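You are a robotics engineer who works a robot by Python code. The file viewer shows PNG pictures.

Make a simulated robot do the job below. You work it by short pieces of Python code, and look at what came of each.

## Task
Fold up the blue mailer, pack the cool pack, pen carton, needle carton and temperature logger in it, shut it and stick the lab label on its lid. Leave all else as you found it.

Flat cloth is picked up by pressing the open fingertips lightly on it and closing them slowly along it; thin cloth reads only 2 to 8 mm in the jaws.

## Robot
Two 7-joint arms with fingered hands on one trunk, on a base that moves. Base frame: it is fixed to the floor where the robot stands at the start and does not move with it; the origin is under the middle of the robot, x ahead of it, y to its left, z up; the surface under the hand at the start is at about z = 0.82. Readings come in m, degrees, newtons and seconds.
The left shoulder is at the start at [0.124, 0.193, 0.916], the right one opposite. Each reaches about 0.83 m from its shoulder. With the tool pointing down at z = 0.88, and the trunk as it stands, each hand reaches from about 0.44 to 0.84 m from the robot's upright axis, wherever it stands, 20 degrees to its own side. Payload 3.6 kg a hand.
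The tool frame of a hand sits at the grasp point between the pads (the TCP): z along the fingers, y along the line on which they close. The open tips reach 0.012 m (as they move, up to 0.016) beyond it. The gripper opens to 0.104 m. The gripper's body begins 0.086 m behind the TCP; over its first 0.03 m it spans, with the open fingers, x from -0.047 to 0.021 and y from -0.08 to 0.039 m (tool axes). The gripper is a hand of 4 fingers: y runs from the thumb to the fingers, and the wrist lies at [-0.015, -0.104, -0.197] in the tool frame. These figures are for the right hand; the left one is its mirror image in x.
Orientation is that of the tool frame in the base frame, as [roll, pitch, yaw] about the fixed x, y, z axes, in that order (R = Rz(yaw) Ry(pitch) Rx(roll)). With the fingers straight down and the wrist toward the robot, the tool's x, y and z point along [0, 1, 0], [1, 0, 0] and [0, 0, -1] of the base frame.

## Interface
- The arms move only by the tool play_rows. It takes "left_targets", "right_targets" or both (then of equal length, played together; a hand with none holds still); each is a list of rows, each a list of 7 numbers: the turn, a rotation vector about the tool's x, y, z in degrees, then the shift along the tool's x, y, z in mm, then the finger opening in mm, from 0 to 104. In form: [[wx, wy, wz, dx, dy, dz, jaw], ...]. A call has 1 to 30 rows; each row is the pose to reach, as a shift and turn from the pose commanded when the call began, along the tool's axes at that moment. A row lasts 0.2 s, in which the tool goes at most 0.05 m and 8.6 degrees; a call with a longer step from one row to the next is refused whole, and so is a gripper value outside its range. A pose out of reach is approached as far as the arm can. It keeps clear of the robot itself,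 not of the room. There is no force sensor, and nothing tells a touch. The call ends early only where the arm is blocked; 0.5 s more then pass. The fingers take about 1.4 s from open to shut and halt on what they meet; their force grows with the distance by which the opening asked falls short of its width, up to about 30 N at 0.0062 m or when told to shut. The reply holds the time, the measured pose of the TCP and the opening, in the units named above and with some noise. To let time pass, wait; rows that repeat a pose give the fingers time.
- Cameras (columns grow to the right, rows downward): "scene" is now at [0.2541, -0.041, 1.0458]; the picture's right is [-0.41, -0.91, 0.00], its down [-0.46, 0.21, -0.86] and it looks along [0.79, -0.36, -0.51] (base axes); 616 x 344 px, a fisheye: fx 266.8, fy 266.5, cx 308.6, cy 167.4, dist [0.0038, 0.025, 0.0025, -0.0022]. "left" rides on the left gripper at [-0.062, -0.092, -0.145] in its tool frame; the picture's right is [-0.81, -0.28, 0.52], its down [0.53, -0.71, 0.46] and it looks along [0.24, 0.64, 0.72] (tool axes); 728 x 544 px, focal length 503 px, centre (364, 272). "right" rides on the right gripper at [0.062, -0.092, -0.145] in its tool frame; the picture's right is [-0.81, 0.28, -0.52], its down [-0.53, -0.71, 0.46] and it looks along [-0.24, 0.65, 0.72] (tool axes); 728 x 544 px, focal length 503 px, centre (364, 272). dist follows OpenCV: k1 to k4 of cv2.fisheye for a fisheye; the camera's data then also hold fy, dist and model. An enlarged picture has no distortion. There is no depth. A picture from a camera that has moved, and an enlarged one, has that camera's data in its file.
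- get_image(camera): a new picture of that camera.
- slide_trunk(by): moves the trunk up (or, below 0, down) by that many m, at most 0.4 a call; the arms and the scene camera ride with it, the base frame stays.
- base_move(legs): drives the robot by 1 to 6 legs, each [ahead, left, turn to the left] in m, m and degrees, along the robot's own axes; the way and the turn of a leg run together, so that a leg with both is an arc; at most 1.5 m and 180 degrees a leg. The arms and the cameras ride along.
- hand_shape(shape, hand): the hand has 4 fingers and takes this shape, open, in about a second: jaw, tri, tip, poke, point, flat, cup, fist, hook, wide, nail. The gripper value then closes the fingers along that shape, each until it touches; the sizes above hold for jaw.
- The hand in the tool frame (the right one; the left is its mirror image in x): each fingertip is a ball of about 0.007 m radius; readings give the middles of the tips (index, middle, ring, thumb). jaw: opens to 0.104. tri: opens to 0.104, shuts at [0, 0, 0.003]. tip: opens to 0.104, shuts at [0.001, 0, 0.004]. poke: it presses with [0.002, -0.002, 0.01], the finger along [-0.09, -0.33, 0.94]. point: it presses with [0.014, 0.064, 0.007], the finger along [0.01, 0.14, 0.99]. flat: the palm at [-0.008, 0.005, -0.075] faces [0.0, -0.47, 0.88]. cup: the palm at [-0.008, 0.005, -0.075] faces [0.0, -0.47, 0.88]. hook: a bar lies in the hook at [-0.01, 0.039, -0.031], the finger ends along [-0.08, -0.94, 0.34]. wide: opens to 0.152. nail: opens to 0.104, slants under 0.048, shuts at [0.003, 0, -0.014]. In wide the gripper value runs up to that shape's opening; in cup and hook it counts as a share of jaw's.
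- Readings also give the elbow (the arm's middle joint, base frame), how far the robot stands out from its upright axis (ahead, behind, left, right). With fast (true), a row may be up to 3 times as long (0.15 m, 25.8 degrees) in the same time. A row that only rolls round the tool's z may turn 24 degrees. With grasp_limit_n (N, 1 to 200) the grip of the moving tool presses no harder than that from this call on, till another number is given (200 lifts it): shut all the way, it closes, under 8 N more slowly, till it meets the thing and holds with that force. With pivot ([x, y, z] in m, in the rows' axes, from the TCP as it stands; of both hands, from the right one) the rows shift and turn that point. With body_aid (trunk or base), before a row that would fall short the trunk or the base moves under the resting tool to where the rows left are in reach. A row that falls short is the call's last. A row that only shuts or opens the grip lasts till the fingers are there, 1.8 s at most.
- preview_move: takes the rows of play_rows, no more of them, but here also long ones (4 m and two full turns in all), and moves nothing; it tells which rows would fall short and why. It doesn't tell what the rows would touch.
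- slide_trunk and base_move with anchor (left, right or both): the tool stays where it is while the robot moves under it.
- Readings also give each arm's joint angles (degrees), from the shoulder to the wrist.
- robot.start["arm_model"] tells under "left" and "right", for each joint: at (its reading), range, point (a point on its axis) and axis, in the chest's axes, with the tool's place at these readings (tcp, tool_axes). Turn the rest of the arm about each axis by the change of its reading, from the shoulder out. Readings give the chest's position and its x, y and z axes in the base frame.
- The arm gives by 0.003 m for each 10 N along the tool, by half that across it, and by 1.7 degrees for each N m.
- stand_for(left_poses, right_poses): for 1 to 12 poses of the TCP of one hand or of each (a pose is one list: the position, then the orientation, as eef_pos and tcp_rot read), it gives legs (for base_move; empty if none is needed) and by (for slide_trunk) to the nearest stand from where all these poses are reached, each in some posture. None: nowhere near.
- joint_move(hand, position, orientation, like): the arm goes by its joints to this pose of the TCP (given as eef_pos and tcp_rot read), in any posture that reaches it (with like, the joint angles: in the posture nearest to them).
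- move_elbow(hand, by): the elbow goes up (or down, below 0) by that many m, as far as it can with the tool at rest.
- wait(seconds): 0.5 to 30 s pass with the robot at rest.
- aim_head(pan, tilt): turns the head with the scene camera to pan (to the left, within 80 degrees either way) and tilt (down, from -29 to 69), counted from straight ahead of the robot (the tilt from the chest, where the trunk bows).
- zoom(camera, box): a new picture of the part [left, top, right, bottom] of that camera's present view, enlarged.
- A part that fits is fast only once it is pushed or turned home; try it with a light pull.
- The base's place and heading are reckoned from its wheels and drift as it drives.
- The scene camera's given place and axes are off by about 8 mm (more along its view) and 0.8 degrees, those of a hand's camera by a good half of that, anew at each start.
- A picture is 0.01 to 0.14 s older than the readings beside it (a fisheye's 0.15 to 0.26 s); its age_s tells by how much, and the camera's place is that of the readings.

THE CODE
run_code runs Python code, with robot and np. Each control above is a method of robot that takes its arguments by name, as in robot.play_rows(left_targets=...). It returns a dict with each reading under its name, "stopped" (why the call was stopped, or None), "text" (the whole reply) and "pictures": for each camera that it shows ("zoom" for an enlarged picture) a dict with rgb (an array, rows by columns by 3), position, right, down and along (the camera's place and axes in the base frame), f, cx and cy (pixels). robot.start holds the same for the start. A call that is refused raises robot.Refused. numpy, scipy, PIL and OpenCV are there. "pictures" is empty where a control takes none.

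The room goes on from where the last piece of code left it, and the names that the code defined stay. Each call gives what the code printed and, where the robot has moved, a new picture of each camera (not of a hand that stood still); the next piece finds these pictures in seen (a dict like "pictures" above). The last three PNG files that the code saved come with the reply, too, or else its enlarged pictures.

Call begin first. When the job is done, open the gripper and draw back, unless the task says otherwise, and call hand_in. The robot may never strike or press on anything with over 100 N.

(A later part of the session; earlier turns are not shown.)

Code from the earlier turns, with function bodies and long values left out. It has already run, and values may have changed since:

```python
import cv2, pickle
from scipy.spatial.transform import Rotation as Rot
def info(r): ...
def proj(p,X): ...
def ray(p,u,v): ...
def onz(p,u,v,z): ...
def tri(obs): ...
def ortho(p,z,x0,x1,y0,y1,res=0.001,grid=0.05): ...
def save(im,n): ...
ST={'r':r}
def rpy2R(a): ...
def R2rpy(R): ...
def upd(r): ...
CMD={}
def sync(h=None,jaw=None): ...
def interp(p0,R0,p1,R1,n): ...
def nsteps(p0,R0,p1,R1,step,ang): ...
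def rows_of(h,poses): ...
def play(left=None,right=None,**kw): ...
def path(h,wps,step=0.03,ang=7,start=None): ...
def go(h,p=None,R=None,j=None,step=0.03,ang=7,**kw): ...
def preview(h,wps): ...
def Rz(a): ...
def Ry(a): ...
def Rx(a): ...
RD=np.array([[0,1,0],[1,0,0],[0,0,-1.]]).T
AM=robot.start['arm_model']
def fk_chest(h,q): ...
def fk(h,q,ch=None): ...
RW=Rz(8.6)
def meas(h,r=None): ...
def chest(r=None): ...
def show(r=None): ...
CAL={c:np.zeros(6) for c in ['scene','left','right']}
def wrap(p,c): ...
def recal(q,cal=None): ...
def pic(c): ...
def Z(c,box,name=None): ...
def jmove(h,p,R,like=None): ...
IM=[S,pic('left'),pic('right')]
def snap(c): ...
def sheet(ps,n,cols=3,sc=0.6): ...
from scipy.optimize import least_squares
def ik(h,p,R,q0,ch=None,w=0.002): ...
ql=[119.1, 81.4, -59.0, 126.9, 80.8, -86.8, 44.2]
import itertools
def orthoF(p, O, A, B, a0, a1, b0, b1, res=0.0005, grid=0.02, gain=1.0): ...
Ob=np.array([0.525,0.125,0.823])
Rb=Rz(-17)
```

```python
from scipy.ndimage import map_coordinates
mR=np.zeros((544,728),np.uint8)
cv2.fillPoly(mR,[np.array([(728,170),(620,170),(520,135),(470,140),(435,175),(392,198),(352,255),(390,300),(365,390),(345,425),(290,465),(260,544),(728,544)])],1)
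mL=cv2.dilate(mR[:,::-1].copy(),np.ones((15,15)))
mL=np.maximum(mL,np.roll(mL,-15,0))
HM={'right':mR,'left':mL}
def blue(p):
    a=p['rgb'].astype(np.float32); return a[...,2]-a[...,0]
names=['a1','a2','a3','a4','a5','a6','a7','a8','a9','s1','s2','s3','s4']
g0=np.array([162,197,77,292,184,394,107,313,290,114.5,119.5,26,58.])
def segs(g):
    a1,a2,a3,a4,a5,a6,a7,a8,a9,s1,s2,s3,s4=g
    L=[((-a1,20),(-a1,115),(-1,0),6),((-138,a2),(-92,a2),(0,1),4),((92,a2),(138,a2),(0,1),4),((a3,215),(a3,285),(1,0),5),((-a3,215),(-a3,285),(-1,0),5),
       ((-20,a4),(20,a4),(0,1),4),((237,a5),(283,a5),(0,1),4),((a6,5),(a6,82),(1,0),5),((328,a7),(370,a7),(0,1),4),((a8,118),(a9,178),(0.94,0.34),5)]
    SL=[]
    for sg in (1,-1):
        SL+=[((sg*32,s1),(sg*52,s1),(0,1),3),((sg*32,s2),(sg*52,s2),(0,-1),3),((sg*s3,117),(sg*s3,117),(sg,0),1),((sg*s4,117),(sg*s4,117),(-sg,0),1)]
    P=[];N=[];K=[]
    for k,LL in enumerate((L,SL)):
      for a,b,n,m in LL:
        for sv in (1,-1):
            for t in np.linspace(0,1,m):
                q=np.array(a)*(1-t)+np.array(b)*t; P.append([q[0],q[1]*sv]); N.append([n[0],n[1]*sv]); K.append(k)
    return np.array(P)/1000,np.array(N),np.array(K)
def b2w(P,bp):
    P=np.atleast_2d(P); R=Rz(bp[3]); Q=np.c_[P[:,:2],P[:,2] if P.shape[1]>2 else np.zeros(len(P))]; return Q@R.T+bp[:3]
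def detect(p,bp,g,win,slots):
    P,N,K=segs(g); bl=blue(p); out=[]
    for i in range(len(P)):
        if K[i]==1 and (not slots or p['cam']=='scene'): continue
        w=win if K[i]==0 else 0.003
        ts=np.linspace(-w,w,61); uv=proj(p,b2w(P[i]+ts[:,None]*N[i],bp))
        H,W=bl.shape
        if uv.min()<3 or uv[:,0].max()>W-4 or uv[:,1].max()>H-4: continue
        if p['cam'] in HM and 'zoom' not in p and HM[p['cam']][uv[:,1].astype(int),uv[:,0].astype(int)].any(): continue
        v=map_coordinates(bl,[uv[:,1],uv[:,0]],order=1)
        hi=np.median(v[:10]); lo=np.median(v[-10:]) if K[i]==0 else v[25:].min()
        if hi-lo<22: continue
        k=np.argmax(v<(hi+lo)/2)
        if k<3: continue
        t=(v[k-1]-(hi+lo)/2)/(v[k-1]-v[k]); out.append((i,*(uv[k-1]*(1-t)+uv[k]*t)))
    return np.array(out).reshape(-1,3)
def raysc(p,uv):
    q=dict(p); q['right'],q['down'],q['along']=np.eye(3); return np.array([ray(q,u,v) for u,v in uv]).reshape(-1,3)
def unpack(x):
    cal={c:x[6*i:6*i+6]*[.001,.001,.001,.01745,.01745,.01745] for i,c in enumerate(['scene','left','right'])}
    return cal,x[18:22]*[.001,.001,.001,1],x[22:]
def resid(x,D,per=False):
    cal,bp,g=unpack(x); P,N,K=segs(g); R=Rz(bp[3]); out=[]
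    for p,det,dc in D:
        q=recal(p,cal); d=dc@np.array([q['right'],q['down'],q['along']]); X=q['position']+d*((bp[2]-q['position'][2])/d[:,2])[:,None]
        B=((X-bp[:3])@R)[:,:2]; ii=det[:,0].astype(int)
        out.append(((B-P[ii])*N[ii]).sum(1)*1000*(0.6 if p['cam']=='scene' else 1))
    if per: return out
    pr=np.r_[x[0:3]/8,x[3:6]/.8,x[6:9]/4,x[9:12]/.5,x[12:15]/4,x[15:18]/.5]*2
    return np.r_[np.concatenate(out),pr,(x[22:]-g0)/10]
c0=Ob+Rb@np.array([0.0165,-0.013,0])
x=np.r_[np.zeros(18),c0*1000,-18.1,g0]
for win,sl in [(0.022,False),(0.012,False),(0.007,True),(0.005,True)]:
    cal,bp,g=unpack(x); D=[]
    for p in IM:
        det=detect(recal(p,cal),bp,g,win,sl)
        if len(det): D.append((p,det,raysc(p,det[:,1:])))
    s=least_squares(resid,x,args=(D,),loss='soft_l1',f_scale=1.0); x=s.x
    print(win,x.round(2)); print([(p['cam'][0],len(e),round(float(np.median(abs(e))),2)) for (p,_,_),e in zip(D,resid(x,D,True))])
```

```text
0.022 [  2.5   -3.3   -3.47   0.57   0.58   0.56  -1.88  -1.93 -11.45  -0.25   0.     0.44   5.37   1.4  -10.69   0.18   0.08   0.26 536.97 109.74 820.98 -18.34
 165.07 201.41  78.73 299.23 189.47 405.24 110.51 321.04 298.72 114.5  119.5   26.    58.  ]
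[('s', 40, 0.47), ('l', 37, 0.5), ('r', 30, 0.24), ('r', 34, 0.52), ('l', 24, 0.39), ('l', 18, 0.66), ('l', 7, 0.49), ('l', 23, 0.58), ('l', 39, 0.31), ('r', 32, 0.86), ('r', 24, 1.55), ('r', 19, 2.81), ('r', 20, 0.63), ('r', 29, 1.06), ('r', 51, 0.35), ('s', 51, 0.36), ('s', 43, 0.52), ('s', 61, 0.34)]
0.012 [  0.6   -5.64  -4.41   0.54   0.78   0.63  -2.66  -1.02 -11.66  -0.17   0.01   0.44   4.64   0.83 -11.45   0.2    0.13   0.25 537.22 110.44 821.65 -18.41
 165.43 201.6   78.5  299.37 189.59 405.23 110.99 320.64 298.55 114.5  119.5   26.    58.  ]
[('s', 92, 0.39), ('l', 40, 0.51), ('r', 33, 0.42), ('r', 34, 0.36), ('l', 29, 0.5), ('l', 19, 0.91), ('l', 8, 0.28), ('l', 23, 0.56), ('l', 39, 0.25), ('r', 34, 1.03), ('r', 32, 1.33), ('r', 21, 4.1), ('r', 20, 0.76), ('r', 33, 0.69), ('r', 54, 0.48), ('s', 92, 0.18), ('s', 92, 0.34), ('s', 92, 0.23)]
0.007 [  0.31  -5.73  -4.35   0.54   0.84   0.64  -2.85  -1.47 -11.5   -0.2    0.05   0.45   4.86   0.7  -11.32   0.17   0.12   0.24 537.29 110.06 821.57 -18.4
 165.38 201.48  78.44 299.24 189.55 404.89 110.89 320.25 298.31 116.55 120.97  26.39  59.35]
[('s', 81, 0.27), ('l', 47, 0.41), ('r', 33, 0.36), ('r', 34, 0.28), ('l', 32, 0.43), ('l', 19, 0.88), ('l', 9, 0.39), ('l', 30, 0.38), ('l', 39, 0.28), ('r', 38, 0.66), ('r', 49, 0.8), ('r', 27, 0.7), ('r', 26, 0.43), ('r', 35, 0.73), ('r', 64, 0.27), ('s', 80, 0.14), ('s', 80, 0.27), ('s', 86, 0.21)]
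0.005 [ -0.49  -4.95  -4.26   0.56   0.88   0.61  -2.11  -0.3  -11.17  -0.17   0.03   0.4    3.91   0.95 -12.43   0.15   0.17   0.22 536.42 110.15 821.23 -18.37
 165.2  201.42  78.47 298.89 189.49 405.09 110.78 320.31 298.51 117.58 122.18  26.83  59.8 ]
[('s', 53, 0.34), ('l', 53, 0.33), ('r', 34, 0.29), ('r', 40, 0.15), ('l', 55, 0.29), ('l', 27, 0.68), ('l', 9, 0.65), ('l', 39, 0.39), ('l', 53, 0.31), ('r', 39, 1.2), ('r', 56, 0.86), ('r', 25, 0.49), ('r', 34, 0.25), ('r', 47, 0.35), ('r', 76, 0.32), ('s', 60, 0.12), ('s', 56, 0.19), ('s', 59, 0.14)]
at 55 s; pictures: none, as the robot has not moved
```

```python
cal,bp,g=unpack(x); CAL.update(cal)
def tips(h,r=None):
    r=r or ST['r']; p,R=meas(h,r); return np.array(r[h+'_fingertips'])@R.T+p
def drawtips(p,hs=('left','right'),im=None,sc=1):
    im=p['rgb'].copy() if im is None else im
    for h in hs:
        for t in tips(h,p['r']):
            uv=proj(p,t); d=np.linalg.norm(t-p['position'])
            t2=t+np.cross((t-p['position'])/d,p['down'])*0.007
            rad=np.linalg.norm(proj(p,t2)-uv)
            if abs(uv).max()<5000: cv2.circle(im,tuple(int(round(a*16*sc)) for a in uv),int(rad*16*sc),(255,0,0),1,cv2.LINE_AA,4)
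    return im
def shape(h,s):
    r=upd(robot.hand_shape(shape=s,hand=h)); CMD[h][2]=152 if s=='wide' else 104; return r
go('right',[0.36,-0.22,1.0],Rz(60)@RD,j=40); play(right=[tuple(CMD['right'])]*5)
upd(robot.aim_head(pan=-5,tilt=40))
p=pic('scene'); uv=proj(p,CMD['right'][0]); print(uv)
z=Z('scene',[uv[0]-55,uv[1]-70,uv[0]+55,uv[1]+40]); save(drawtips(z),'z1.png')
p=pic('right'); save(drawtips(p,['right']),'z2.png'); print(ST['r']['right_fingertips'])
p=pic('left'); save(drawtips(p,['left']),'z3.png')
```

```text
[338.0666 213.6995]
[[0.0057, 0.0272, 0.0037], [-0.0107, 0.0257, 0.0035], [-0.0275, 0.0265, -0.0001], [-0.0001, -0.0282, 0.0034]]
at 59 s; pictures: scene, right, z1.png, z2.png, z3.png
```

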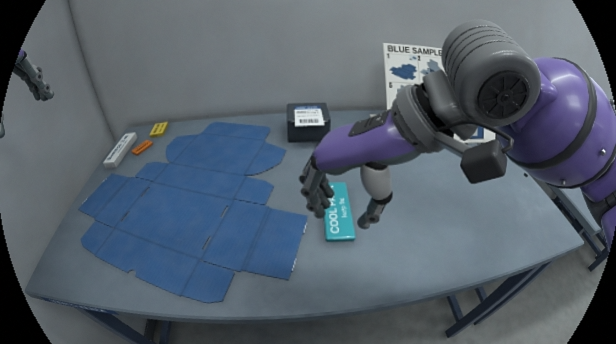

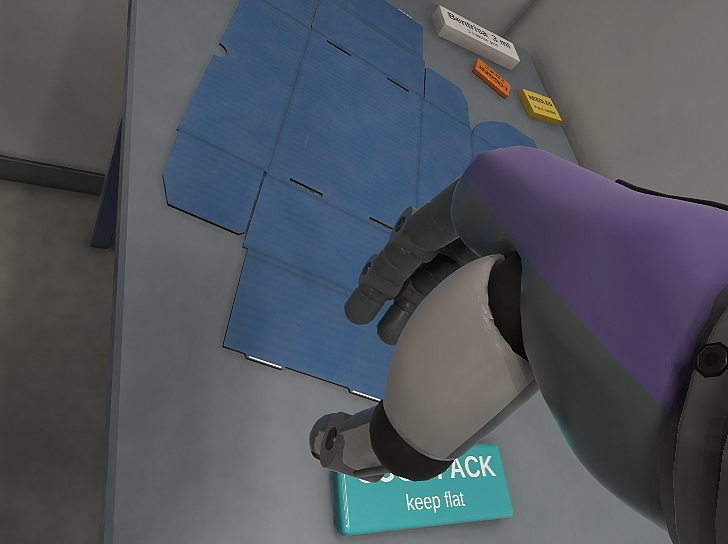

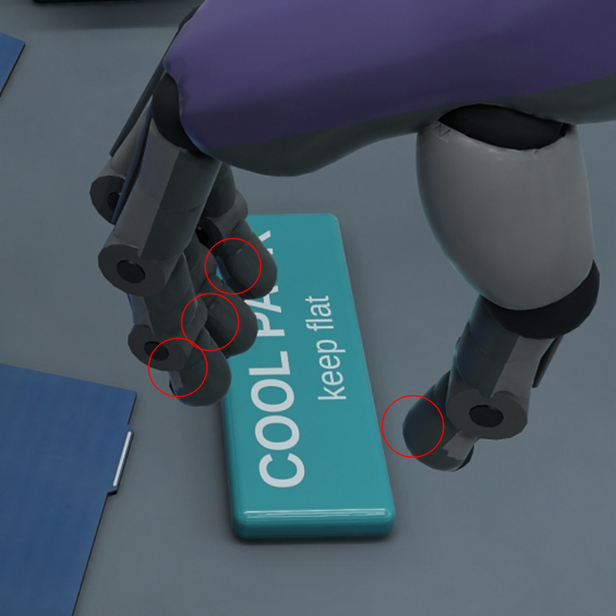

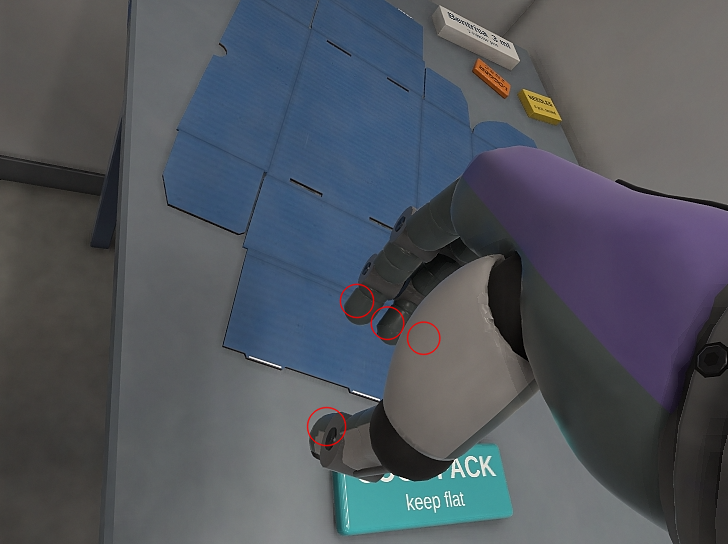

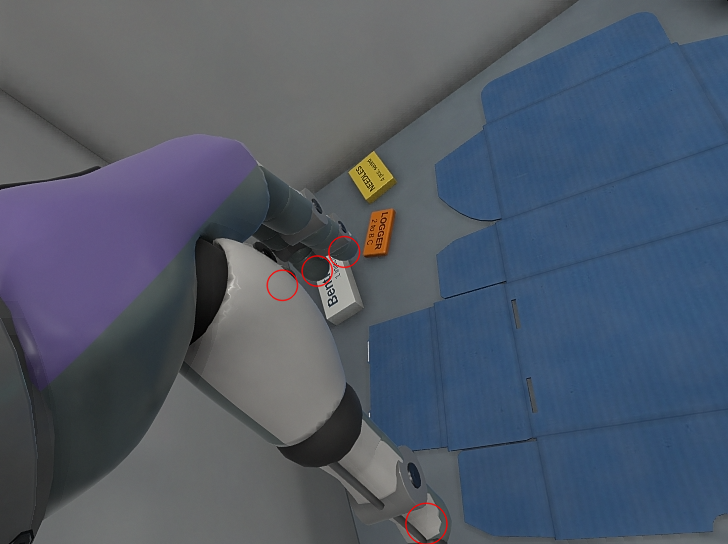

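```python
go('left',[0.38,0.02,1.0],Rz(-50)@RD,j=40); play(left=[tuple(CMD['left'])]*5)
go('right',[0.45,-0.30,0.95],Rz(40)@RD,j=40)
TZ=[]
def tipzoom(c,h,half):
    p=pic(c); uv=proj(p,tips(h)[[0,1,3]]).mean(0)
    z=Z(c,[uv[0]-half,uv[1]-half,uv[0]+half,uv[1]+half]); TZ.append((z,h)); return z
def gridim(im,st=50):
    im=im.copy()
    for i in range(0,im.shape[1],st): cv2.line(im,(i,0),(i,8),(255,255,0),1); cv2.putText(im,str(i),(i+1,18),0,0.35,(255,255,0),1)
    for i in range(0,im.shape[0],st): cv2.line(im,(0,i),(8,i),(255,255,0),1); cv2.putText(im,str(i),(10,i+4),0,0.35,(255,255,0),1)
    return im
def bright(im,g=0.6): return (255*(im/255.)**g).astype(np.uint8)
z=tipzoom('right','right',110); save(gridim(drawtips(z,['right'],bright(z['rgb']))),'z1.png')
z=tipzoom('left','left',110); save(gridim(drawtips(z,['left'],bright(z['rgb']))),'z2.png')
upd(robot.aim_head(pan=10,tilt=40))
z1=tipzoom('scene','left',45); z2=tipzoom('scene','right',40)
save(np.hstack([gridim(drawtips(z,im=bright(z['rgb']))) for z in (z1,z2)]),'z3.png')
for z,h in TZ: print(z['rgb'].shape,proj(z,tips(h,z['r'])).round(0).tolist())
```

```text
(544, 728, 3) [[366.0, 152.0], [441.0, 206.0], [531.0, 243.0], [288.0, 461.0]]
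(544, 728, 3) [[370.0, 152.0], [289.0, 204.0], [200.0, 244.0], [439.0, 464.0]]
(616, 616, 3) [[424.0, 293.0], [401.0, 248.0], [376.0, 195.0], [173.0, 363.0]]
(616, 616, 3) [[202.0, 253.0], [248.0, 233.0], [290.0, 200.0], [401.0, 384.0]]
at 66 s; pictures: scene, right, left, z1.png, z2.png, z3.png
```

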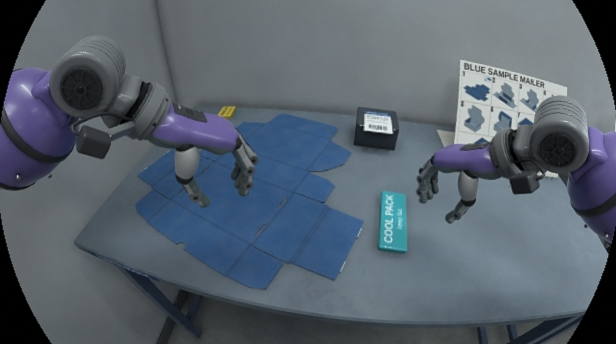

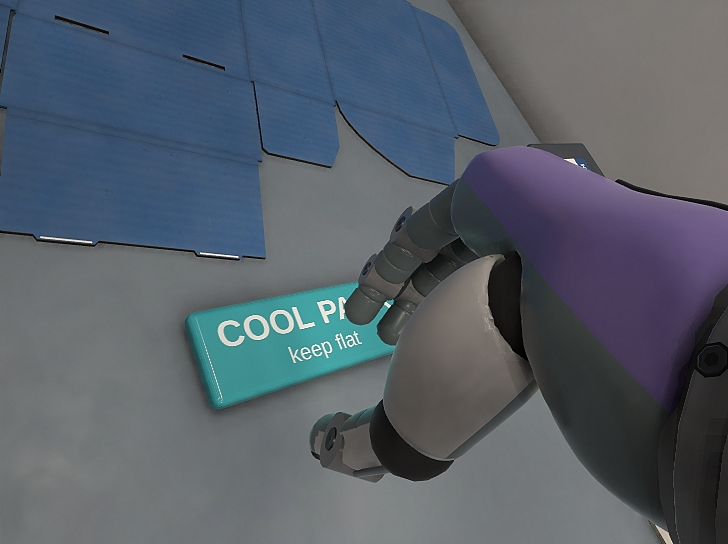

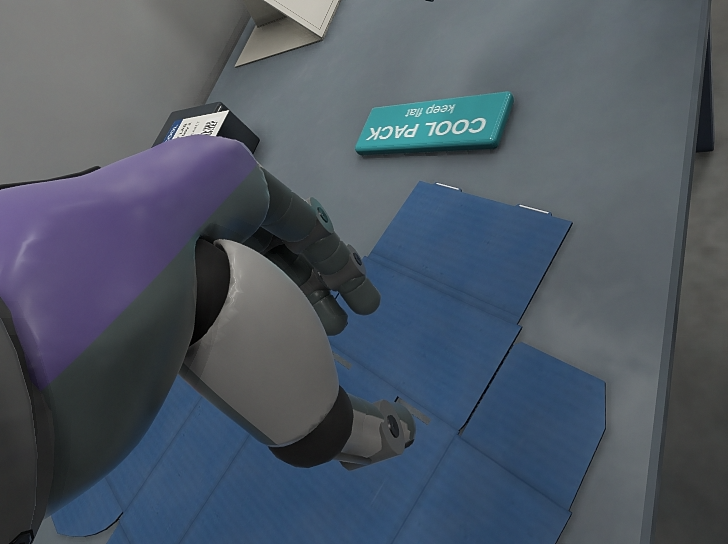

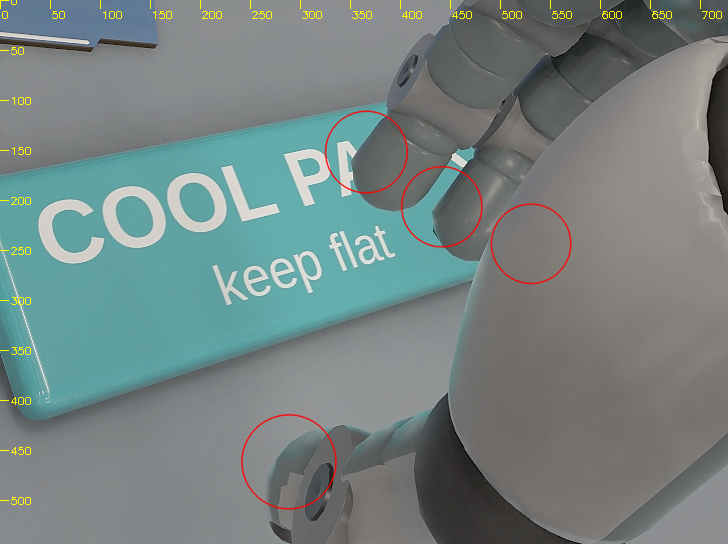

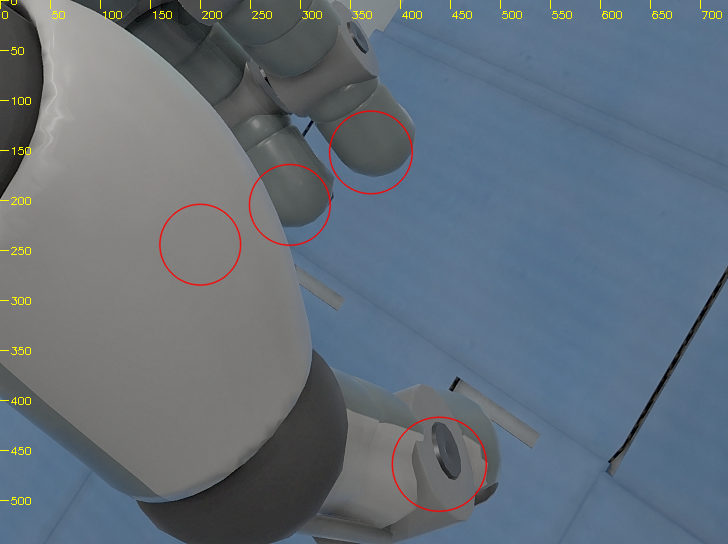

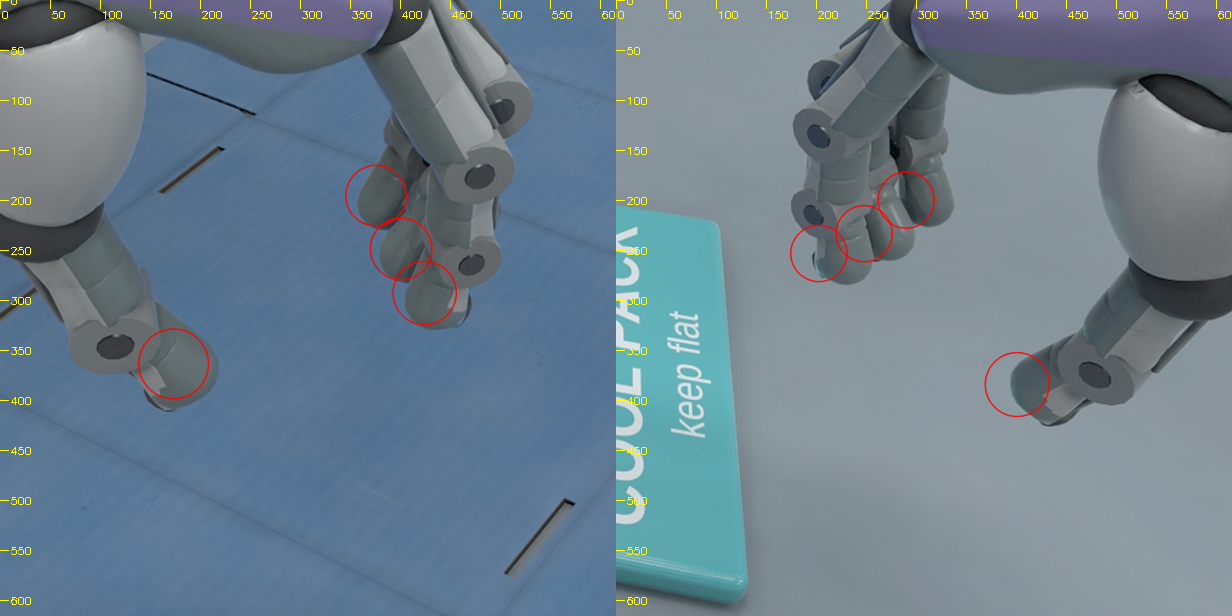

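```python
TO=[(TZ[0][0],'right',{0:(393,169),1:(472,220),3:(316,476)}),(TZ[1][0],'left',{0:(373,134),1:(293,185),3:(452,447)}),
    (TZ[2][0],'left',{0:(436,300),1:(408,251),2:(385,198),3:(180,370)}),(TZ[3][0],'right',{0:(227,256),1:(271,232),2:(311,200),3:(430,392)})]
def tipres(cal):
    o=[]
    for z,h,ob in TO:
        q=recal(z,cal); T=tips(h,z['r'])
        for k,uv in ob.items():
            o+=list((proj(q,T[k])-uv)/q['f']*((T[k]-q['position'])@q['along'])*1000)
    return np.array(o)
IM.append(pic('left')); IM.append(pic('right'))
HM2=dict(HM)
for k,m in HM.items():
    m=m.copy(); 
    if k=='right': m[270:500,295:400]=1
    else: m[240:490,320:430]=1
    HM[k]=m
def resid2(x,D): return np.r_[resid(x,D),tipres(unpack(x)[0])*2.0]
for win,sl in [(0.007,True),(0.007,True),(0.005,True)]:
    cal,bp,g=unpack(x); D=[]
    for p in IM:
        det=detect(recal(p,cal),bp,g,win,sl)
        if len(det): D.append((p,det,raysc(p,det[:,1:])))
    s=least_squares(resid2,x,args=(D,),loss='soft_l1',f_scale=1.5); x=s.x
    print(win,x.round(2)); print([(p['cam'][0],len(e),round(float(np.median(abs(e))),2)) for (p,_,_),e in zip(D,resid(x,D,True))]); print(tipres(unpack(x)[0]).round(1))
```

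```text
0.007 [ -3.25  -5.09  -2.49   0.59   0.87   0.55  -3.04   2.85 -10.03  -0.08  -0.01   0.32   2.17  -0.76 -11.46   0.2    0.09   0.11 535.7  112.3  821.44 -18.27
 164.87 200.78  78.08 297.88 188.97 404.3  110.57 319.36 297.33 117.47 122.24  26.91  59.99]
[('s', 85, 0.22), ('l', 53, 0.39), ('r', 34, 0.35), ('r', 40, 0.31), ('l', 44, 0.63), ('l', 31, 0.79), ('l', 20, 0.41), ('l', 37, 1.11), ('l', 46, 0.56), ('r', 39, 0.81), ('r', 55, 1.1), ('r', 22, 0.81), ('r', 31, 0.68), ('r', 39, 0.25), ('r', 61, 0.45), ('s', 84, 0.25), ('s', 85, 0.32), ('s', 87, 0.33), ('l', 17, 0.63), ('r', 31, 1.29)]
[-2.6 -1.  -3.3 -0.4 -2.1  0.   0.6  0.2  0.3  0.6 -0.8 -0.1 -0.3 -1.4  0.6 -0.3  0.  -0.5  0.6 -1.1 -3.  -0.1 -2.7  1.1 -2.2  0.6 -3.4 -1. ]
0.007 [ -3.35  -5.11  -1.65   0.58   0.85   0.55  -3.09   2.68  -9.69  -0.14   0.02   0.34   1.87  -0.66 -10.21   0.22   0.02   0.11 535.47 112.23 821.46 -18.27
 164.71 200.47  77.86 297.45 188.61 403.23 110.38 318.24 296.34 117.28 122.    27.04  60.09]
[('s', 87, 0.19), ('l', 54, 0.44), ('r', 33, 0.57), ('r', 40, 0.4), ('l', 44, 0.69), ('l', 32, 0.76), ('l', 20, 0.5), ('l', 37, 1.38), ('l', 46, 0.8), ('r', 39, 0.61), ('r', 55, 1.18), ('r', 28, 1.56), ('r', 31, 0.69), ('r', 39, 0.22), ('r', 63, 0.6), ('s', 83, 0.22), ('s', 82, 0.32), ('s', 87, 0.33), ('l', 17, 0.62), ('r', 42, 1.08)]
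[-2.1 -1.  -2.6 -0.3 -1.7  0.4  0.5  0.2  0.2  0.6 -0.8 -0.  -0.3 -1.3  0.6 -0.3  0.  -0.5  0.5 -1.  -2.4 -0.  -2.   1.1 -1.5  0.6 -2.7 -0.9]
0.005 [ -3.66  -5.48  -0.79   0.53   0.87   0.56  -2.96   2.7   -9.26  -0.15   0.04   0.35   1.58  -0.58  -9.76   0.2    0.01   0.11 535.34 112.05 821.32 -18.28
 164.59 200.29  77.77 297.09 188.47 402.69 110.19 317.74 295.8  117.09 121.84  26.84  60.29]
[('s', 56, 0.19), ('l', 56, 0.49), ('r', 34, 0.54), ('r', 40, 0.47), ('l', 47, 0.66), ('l', 35, 0.88), ('l', 21, 0.37), ('l', 35, 1.43), ('l', 48, 0.97), ('r', 39, 0.53), ('r', 56, 1.2), ('r', 28, 1.5), ('r', 31, 0.72), ('r', 39, 0.21), ('r', 63, 0.63), ('s', 60, 0.25), ('s', 57, 0.22), ('s', 58, 0.3), ('l', 17, 0.69), ('r', 47, 0.99)]
[-1.8 -1.1 -2.3 -0.3 -1.4  0.4  0.3  0.2  0.   0.6 -1.   0.  -0.3 -1.2  0.6 -0.2  0.  -0.4  0.3 -0.8 -1.8  0.  -1.4  1.1 -0.9  0.6 -2.  -0.8]
at 66 s; pictures: none, as the robot has not moved
```

```python
cal,bp,g=unpack(x); CAL.update(cal); BP=bp.copy()
def jaw(h,j,**kw):
    p,R,_=CMD[h]; return play(**{h:[(p,R,j)]},**kw)
go('left',[0.42,0.2,1.1],RD)
shape('right','nail')
Rv=Rz(90)@RD
Rv=Ry(35)@Rz(75)@RD
print(preview('right',[([0.40,-0.16,1.02],Rv)]))
go('right',[0.40,-0.16,1.02],Rv); show()
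upd(robot.aim_head(pan=0,tilt=45))
ims=[]
for j in (60,46,30,10):
    jaw('right',j); print(j,ST['r']['right_finger_gap'],ST['r']['right_fingertips'])
    z=tipzoom('scene','right',55); ims.append(drawtips(z,['right'],bright(z['rgb'])))
save(np.vstack([np.hstack(ims[:2]),np.hstack(ims[2:])]),'z1.png')
```

```text
every row is in reach
right fingertips at the last pose, as now bent (base frame): [[0.391, -0.164, 1.01], [0.403, -0.229, 1.053], [0.417, -0.24, 1.05], [0.35, -0.272, 1.027]]
left [0.4201 0.1996 1.1002] gap 0.0399 jaw err [ 0.1 -0.4  0.2] [0.1 0.1 0.1] elb [0.109 0.342 1.139] q [117.8, 79.5, -52.4, 113.8, 82.9, -91.0, 31.7]
right [ 0.3989 -0.16    1.0202] gap 0.0982 nail err [-1.1 -0.   0.2] [ 0.  -0.2  0.1] elb [ 0.318 -0.466  1.085] q [109.9, 26.6, -61.2, 84.9, 114.8, -91.9, -2.2]
60 0.0615 [[-0.0004, 0.036, -0.0057], [-0.0077, -0.0038, -0.0465], [-0.0255, -0.0071, -0.0552], [0.0016, -0.0378, -0.0033]]
46 0.0416 [[0.0016, 0.0279, -0.0138], [-0.0096, -0.0041, -0.0487], [-0.025, -0.0066, -0.056], [0.0012, -0.0282, -0.0134]]
30 0.0305 [[0.0018, 0.0216, -0.0138], [-0.0083, -0.0042, -0.047], [-0.025, -0.0066, -0.056], [0.0029, -0.0235, -0.0148]]
10 0.0101 [[0.0036, 0.0112, -0.0141], [-0.0083, -0.0042, -0.047], [-0.025, -0.0066, -0.056], [0.0027, -0.0122, -0.0164]]
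at 77 s; pictures: scene, right, left, z1.png
```

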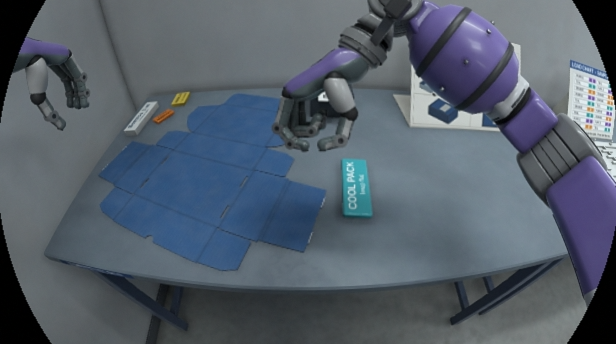

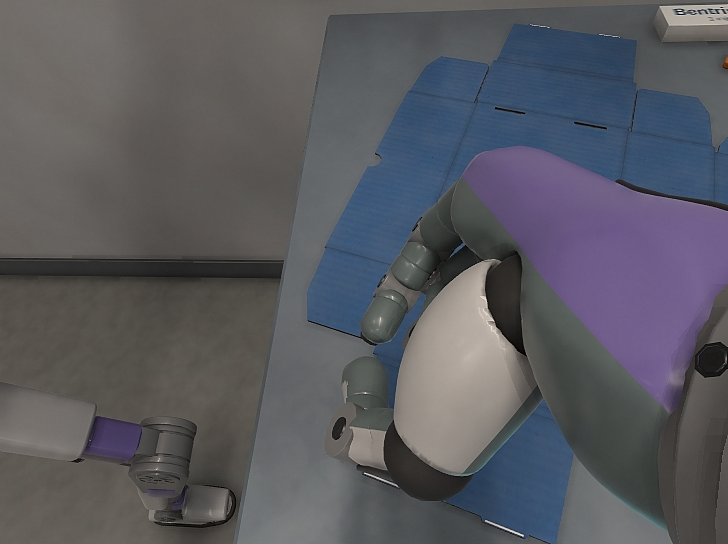

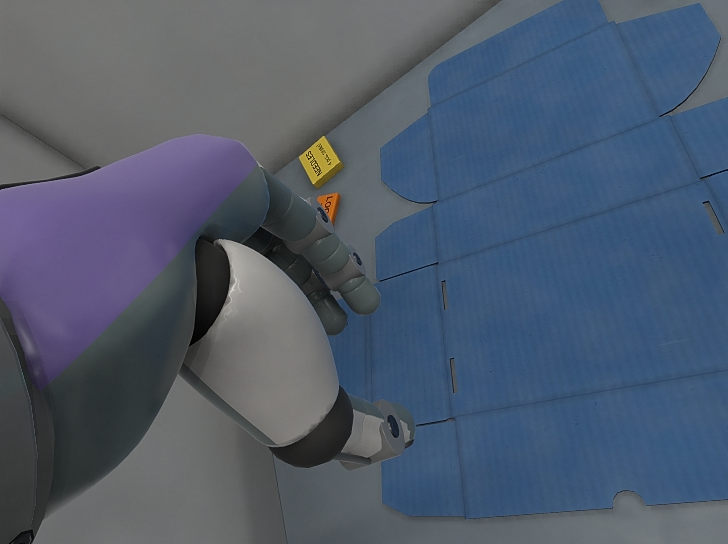

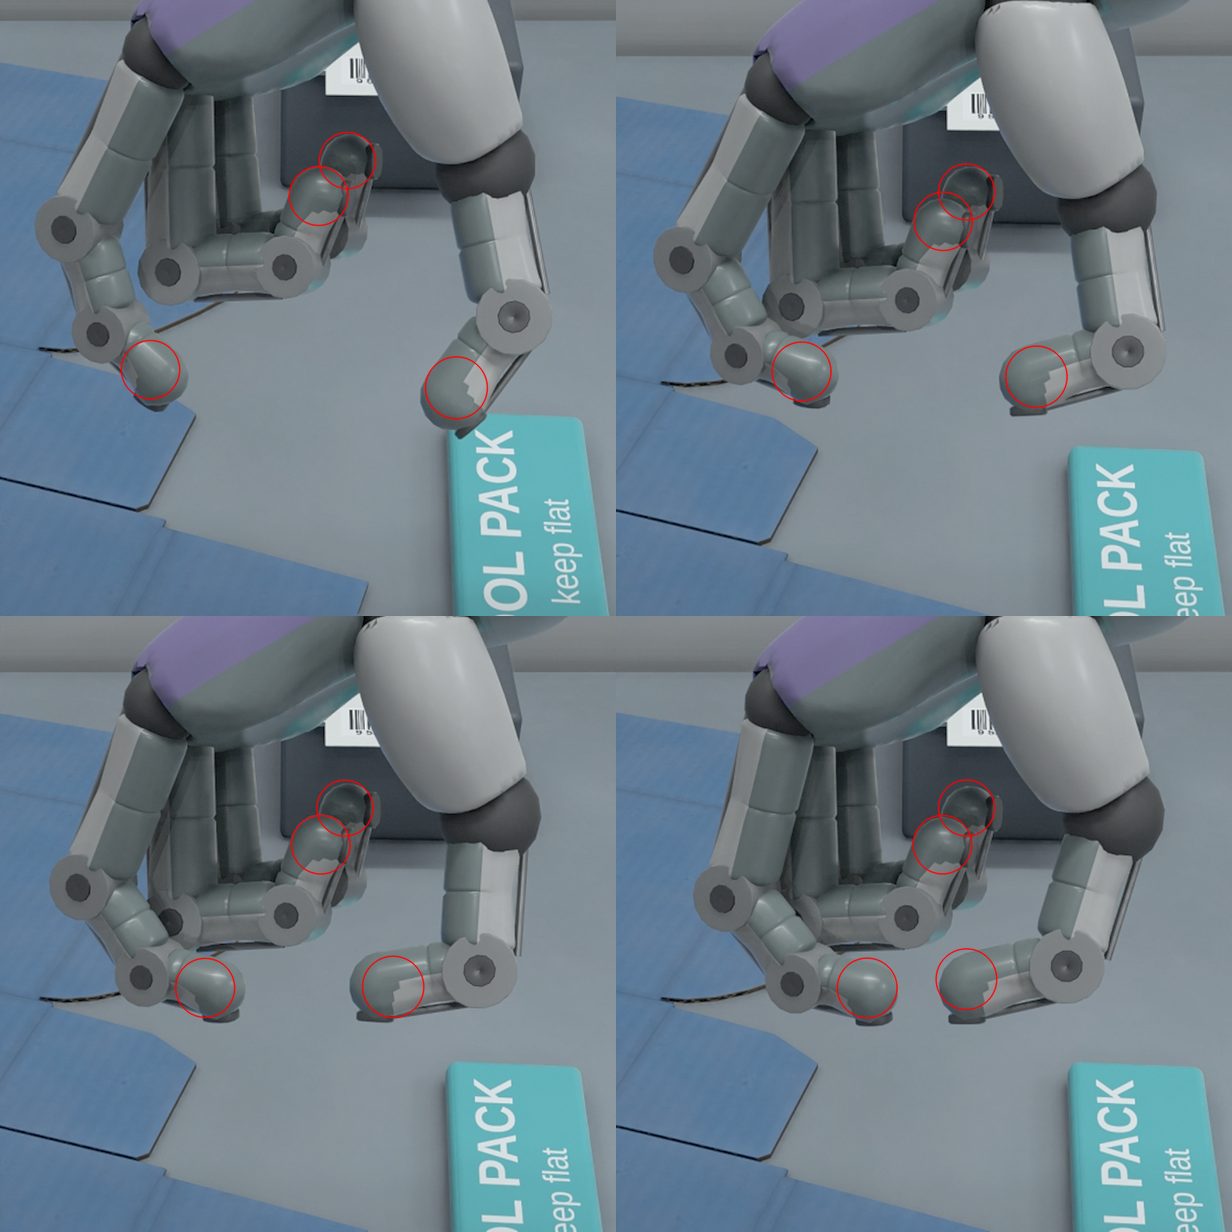

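```python
IM=[recal(p) for p in IM]
ex,ey,ez=np.eye(3)
def top(p,z,x0,x1,y0,y1,res=0.0005,grid=0.02,gain=1.3): return orthoF(p,[0,0,z],ex,ey,x0,x1,y0,y1,res,grid,gain)
for zz,n in ((0.836,'z1.png'),):
    save(np.hstack([top(IM[i],zz,0.40,0.64,-0.33,-0.18) for i in (3,9,18,16)]),n)
save(np.hstack([top(IM[i],0.82,0.40,0.64,-0.33,-0.18) for i in (3,9,18,16)]),'z2.png')
save(orthoF(IM[4],BP[:3],Rz(BP[3])[:,0],Rz(BP[3])[:,1],-0.18,0.41,-0.22,0.22,gain=1.5,res=0.0005),'z3.png')
```

```text
at 77 s; pictures: z1.png, z2.png, z3.png
```

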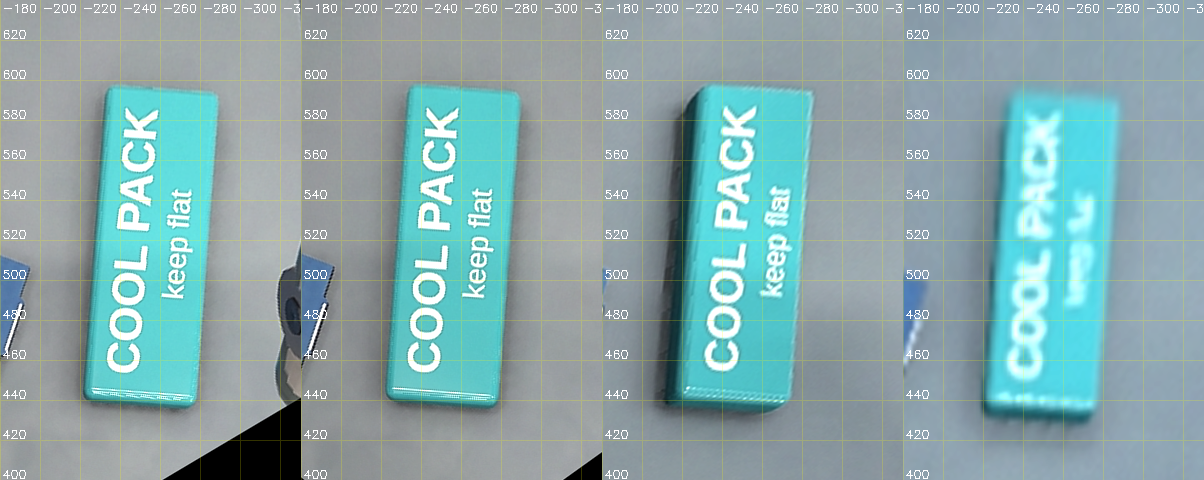

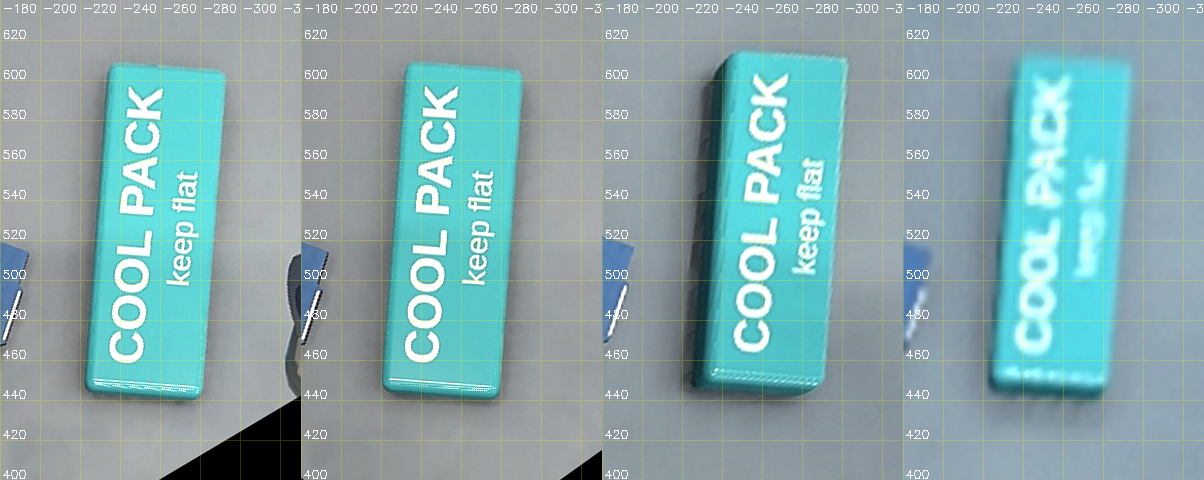

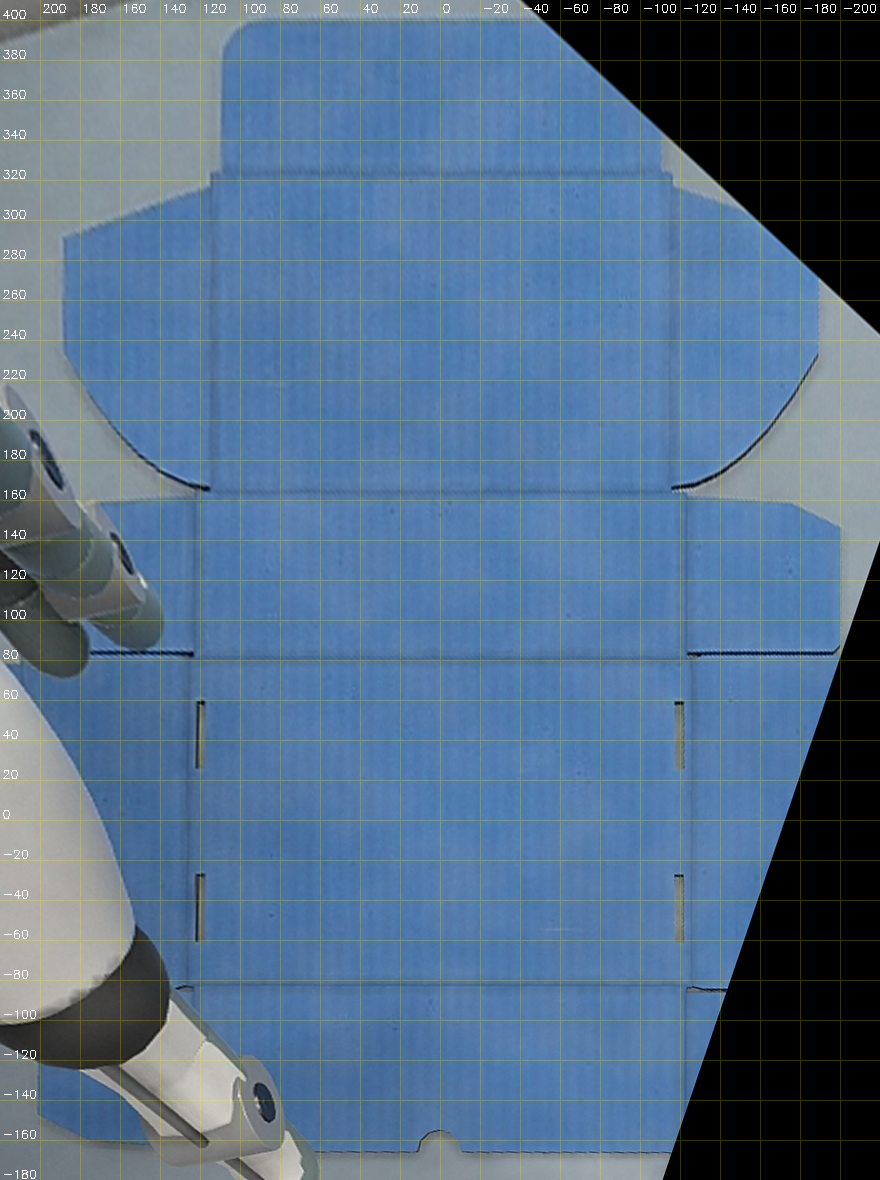

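```python
go('right',[0.45,-0.38,0.95],Rz(40)@RD)
shape('right','jaw'); jaw('right',70)
go('right',[0.45,-0.38,0.85],Rz(60)@RD); show()
def probe(h,d,n,stepv=0.001,lim=0.002):
    for i in range(n):
        p,R,j=CMD[h]; go(h,p+np.array(d)*stepv)
        pm,Rm=meas(h); T=tips(h)
        print(CMD[h][0],'err',((pm-CMD[h][0])*1000).round(1),np.degrees(Rot.from_matrix(Rm@R.T).as_rotvec()).round(1),'tipz',(T[:,2]*1000).round(1),(np.array(ST['r'][h+'_fingertips'])[:,1:]*1000).round(1).tolist())
go('right',[0.45,-0.38,0.838],step=0.01)
probe('right',[0,0,-1],8,0.0015)
go('right',[0.45,-0.38,0.87],step=0.02)
```

```text
left [0.4201 0.1997 1.1001] gap 0.0399 jaw err [ 0.1 -0.3  0.1] [0.1 0.1 0.1] elb [0.107 0.338 1.142] q [118.2, 79.7, -53.1, 113.8, 83.0, -90.6, 31.8]
right [ 0.4517 -0.3803  0.8498] gap 0.0698 jaw err [ 1.7 -0.3 -0.2] [ 0.  -0.1  0. ] elb [ 0.16  -0.626  1.058] q [86.9, 66.7, -62.5, 105.2, 93.9, -56.0, -29.9]
[ 0.45   -0.38    0.8365] err [ 0.6 -0.8 -0.5] [-0.1 -0.2 -0.1] tipz [832.1 832.1 836.1 833.2] [[42.5, 3.9], [41.8, 3.9], [43.1, 0.0], [-42.6, 2.8]]
[ 0.45  -0.38   0.835] err [ 1.3 -2.2 -0.1] [-0.2 -0.3 -0.1] tipz [831.  831.1 835.  832.1] [[42.5, 3.9], [41.8, 3.9], [43.1, 0.0], [-42.6, 2.8]]
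[ 0.45   -0.38    0.8335] err [ 1.4 -0.1 -0.2] [-0.1 -0.2 -0.1] tipz [829.4 829.4 833.4 830.5] [[42.5, 3.9], [41.8, 3.9], [43.1, 0.0], [-42.6, 2.8]]
[ 0.45  -0.38   0.832] err [ 1.8 -0.6  0.7] [-0.1 -0.2 -0.1] tipz [828.8 828.8 832.8 829.9] [[42.5, 3.9], [41.8, 3.9], [43.1, 0.0], [-42.6, 2.8]]
[ 0.45   -0.38    0.8305] err [ 0.8 -1.8  1.7] [ 0.1 -0.3 -0.1] tipz [828.4 828.5 832.4 829.3] [[42.5, 3.9], [41.8, 3.9], [43.1, 0.0], [-42.6, 2.8]]
[ 0.45  -0.38   0.829] err [ 1.1 -1.5  2.9] [ 0.1 -0.4  0. ] tipz [828.2 828.3 832.3 828.9] [[42.5, 3.9], [41.8, 3.9], [43.1, 0.0], [-42.6, 2.8]]
[ 0.45   -0.38    0.8275] err [2.  0.3 3.5] [ 0.1 -0.4  0. ] tipz [827.3 828.6 831.4 828. ] [[42.5, 3.9], [41.8, 2.7], [43.1, 0.0], [-42.6, 2.8]]
[ 0.45  -0.38   0.826] err [2.1 0.3 5.1] [ 0.2 -0.6 -0.1] tipz [827.5 827.6 831.7 827.3] [[42.5, 3.9], [40.9, 3.9], [43.1, 0.0], [-44.3, 3.4]]
at 89 s; pictures: scene, right
```

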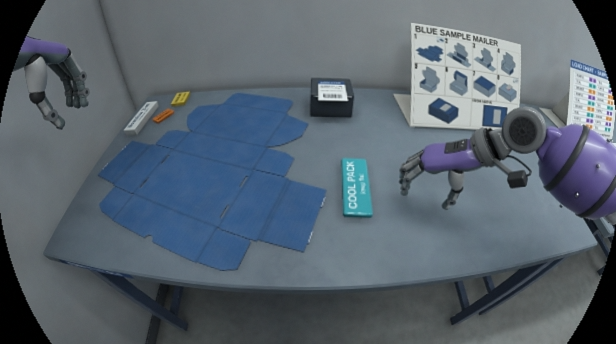

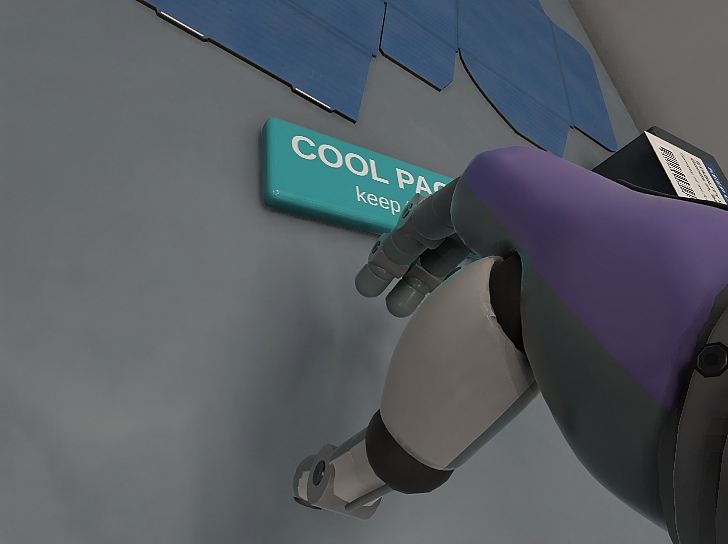

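```python
ZT=0.820
Rg=Rz(85.7)@RD
pc=np.array([0.517,-0.2515,0])+Rg[:,0]*0.005
print(preview('right',[(pc+[0,0,0.9],Rg),(pc+[0,0,0.835],Rg)]))
go('right',pc+[0,0,0.89],Rg,j=78)
go('right',pc+[0,0,0.8345],step=0.015); show()
jaw('right',0,grasp_limit_n=12); show(); print(ST['r']['right_fingertips'])
go('right',pc+[0,0,0.87],step=0.01); show()
```

```text
every row is in reach
right fingertips at the last pose, as now bent (base frame): [[0.472, -0.283, 0.831], [0.489, -0.286, 0.831], [0.505, -0.289, 0.835], [0.459, -0.367, 0.832]]
left [0.4215 0.1992 1.1002] gap 0.0399 jaw err [ 1.5 -0.8  0.2] [0.1 0.1 0.1] elb [0.11  0.342 1.14 ] q [118.6, 79.4, -52.8, 113.6, 83.1, -91.2, 31.7]
right [ 0.5108 -0.2525  0.8337] gap 0.0771 jaw err [-1.2 -1.3 -0.8] [-0.  -0.   0.1] elb [ 0.276 -0.512  1.022] q [95.8, 37.2, -66.5, 80.1, 97.4, -69.1, -51.9]
left [0.4215 0.1992 1.1002] gap 0.0399 jaw err [ 1.5 -0.8  0.2] [0.1 0.1 0.1] elb [0.11  0.342 1.14 ] q [118.6, 79.4, -52.8, 113.6, 83.1, -91.2, 31.7]
right [ 0.5107 -0.2529  0.8338] gap 0.0522 jaw err [-1.4 -1.8 -0.7] [-0.  -0.   0.1] elb [ 0.276 -0.512  1.022] q [95.8, 37.3, -66.5, 80.2, 97.4, -69.1, -51.9]
[[0.0068, 0.033, 0.0043], [-0.0107, 0.0322, 0.0041], [-0.0283, 0.0333, 0.0], [0.001, -0.0353, 0.003]]
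left [0.4215 0.1992 1.1002] gap 0.0399 jaw err [ 1.5 -0.8  0.2] [0.1 0.1 0.1] elb [0.11  0.342 1.14 ] q [118.6, 79.4, -52.8, 113.6, 83.1, -91.2, 31.7]
right [ 0.512  -0.2522  0.8701] gap 0.0511 jaw err [-0.  -1.1  0.1] [-0.  -0.   0.1] elb [ 0.279 -0.518  1.035] q [98.7, 37.9, -65.0, 82.1, 98.3, -72.4, -48.9]
at 94 s; pictures: scene, right
```

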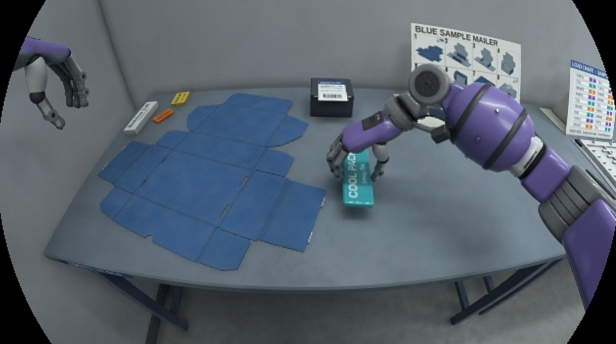

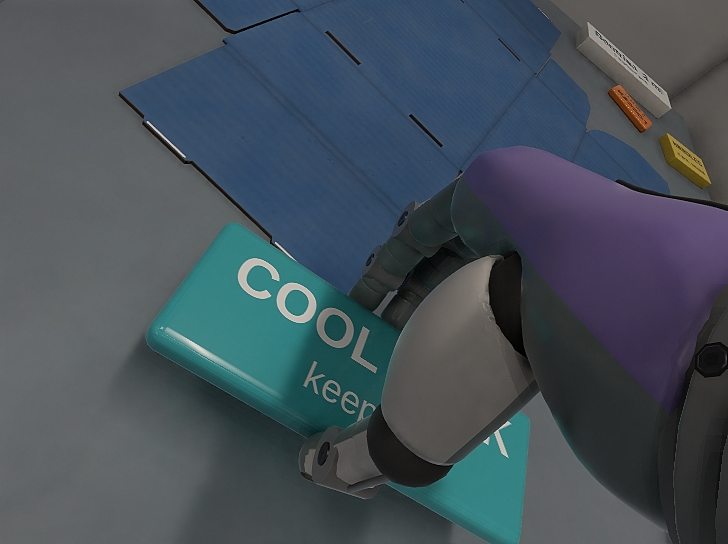

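```python
go('right',[0.52,-0.45,0.89],Rz(40)@RD)
go('right',[0.52,-0.62,0.88],Rz(0)@RD)
go('right',[0.52,-0.62,0.845],step=0.015)
go('right',[0.52,-0.62,0.835],step=0.005); show()
jaw('right',80)
go('right',[0.52,-0.62,0.92],step=0.02)
go('right',[0.45,-0.40,1.0]); show()
```

```text
left [0.4216 0.1991 1.1002] gap 0.0399 jaw err [ 1.6 -0.9  0.2] [0.1 0.1 0.1] elb [0.109 0.342 1.14 ] q [118.4, 79.6, -53.0, 113.7, 83.0, -90.9, 31.8]
right [ 0.5202 -0.6191  0.836 ] gap 0.0513 jaw err [0.2 0.9 1. ] [-0.1  0.1  0.2] elb [ 0.13  -0.639  1.075] q [87.3, 74.4, -64.5, 82.4, 76.8, -45.2, 9.1]
left [0.4215 0.1992 1.1002] gap 0.0399 jaw err [ 1.5 -0.8  0.2] [0.1 0.1 0.1] elb [0.109 0.342 1.14 ] q [118.4, 79.5, -52.9, 113.7, 83.0, -91.0, 31.7]
right [ 0.4499 -0.3984  1.0001] gap 0.0805 jaw err [-0.1  1.6  0.1] [-0.1 -0.  -0. ] elb [ 0.169 -0.626  1.102] q [105.4, 67.9, -57.4, 125.2, 65.4, -86.2, 52.7]
at 104 s; pictures: scene, right
```

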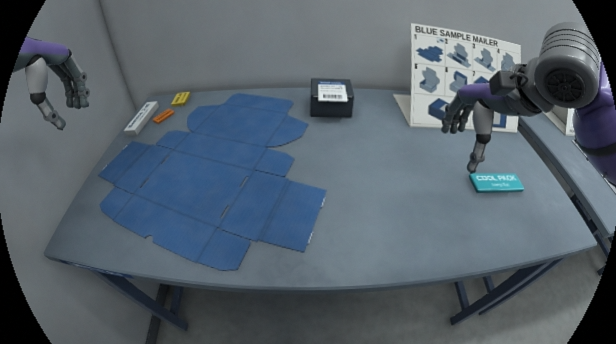

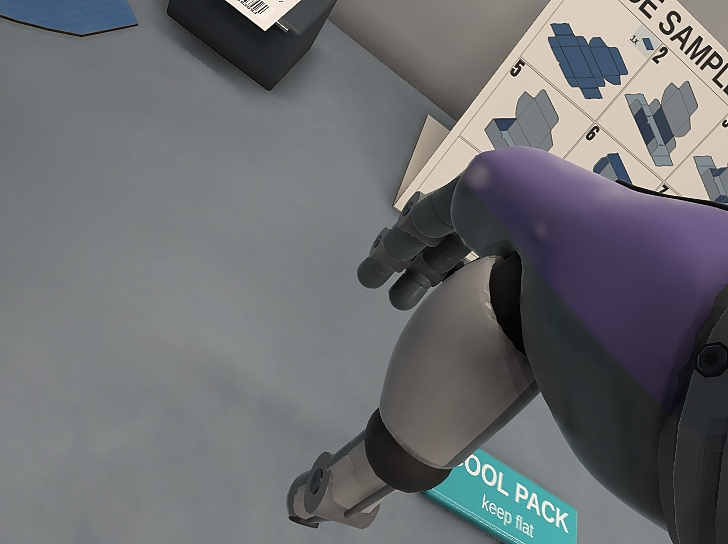

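```python
def base(legs,**kw):
    r=upd(robot.base_move(legs=legs,**kw)); sync(); 
    a=r['robot x, y, heading']; print('robot',RW@np.array([a[0],a[1],0]),a[2]+8.6,r['stopped'],r['stands out'])
G=g.copy()
def fitblank(ps,bp0,wins=(0.02,0.008,0.005),sel=None):
    b=np.array([bp0[0]*1000,bp0[1]*1000,bp0[3]])
    P,N,K=segs(G)
    for win in wins:
        bp=np.array([b[0]/1000,b[1]/1000,bp0[2],b[2]]); XS=[];II=[]
        for p in ps:
            det=detect(p,bp,G,win,win<0.006)
            if sel is not None and len(det): det=det[sel(P[det[:,0].astype(int)],K[det[:,0].astype(int)])]
            for i,u,v in det: XS.append(onz(p,u,v,bp0[2])); II.append(int(i))
        XS=np.array(XS)
        def f(b): return ((((XS-[b[0]/1000,b[1]/1000,0])@Rz(b[2]))[:,:2]-P[II])*N[II]).sum(1)*1000
        s=least_squares(f,b,loss='soft_l1'); b=s.x
    print('fit',b.round(2),len(II),np.median(abs(s.fun)).round(2))
    return np.array([b[0]/1000,b[1]/1000,bp0[2],b[2]])
base([[-0.08,0.10,0]])
upd(robot.aim_head(pan=5,tilt=40))
S=pic('scene'); BP=fitblank([S],BP)
```

```text
robot [-0.132 -0.052  0.   ] 0.1999999999999993 None [0.569, 0.271, 0.564, 0.545]
fit [535.81 113.2  -18.26] 62 0.16
at 107 s; pictures: scene, right, left
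```

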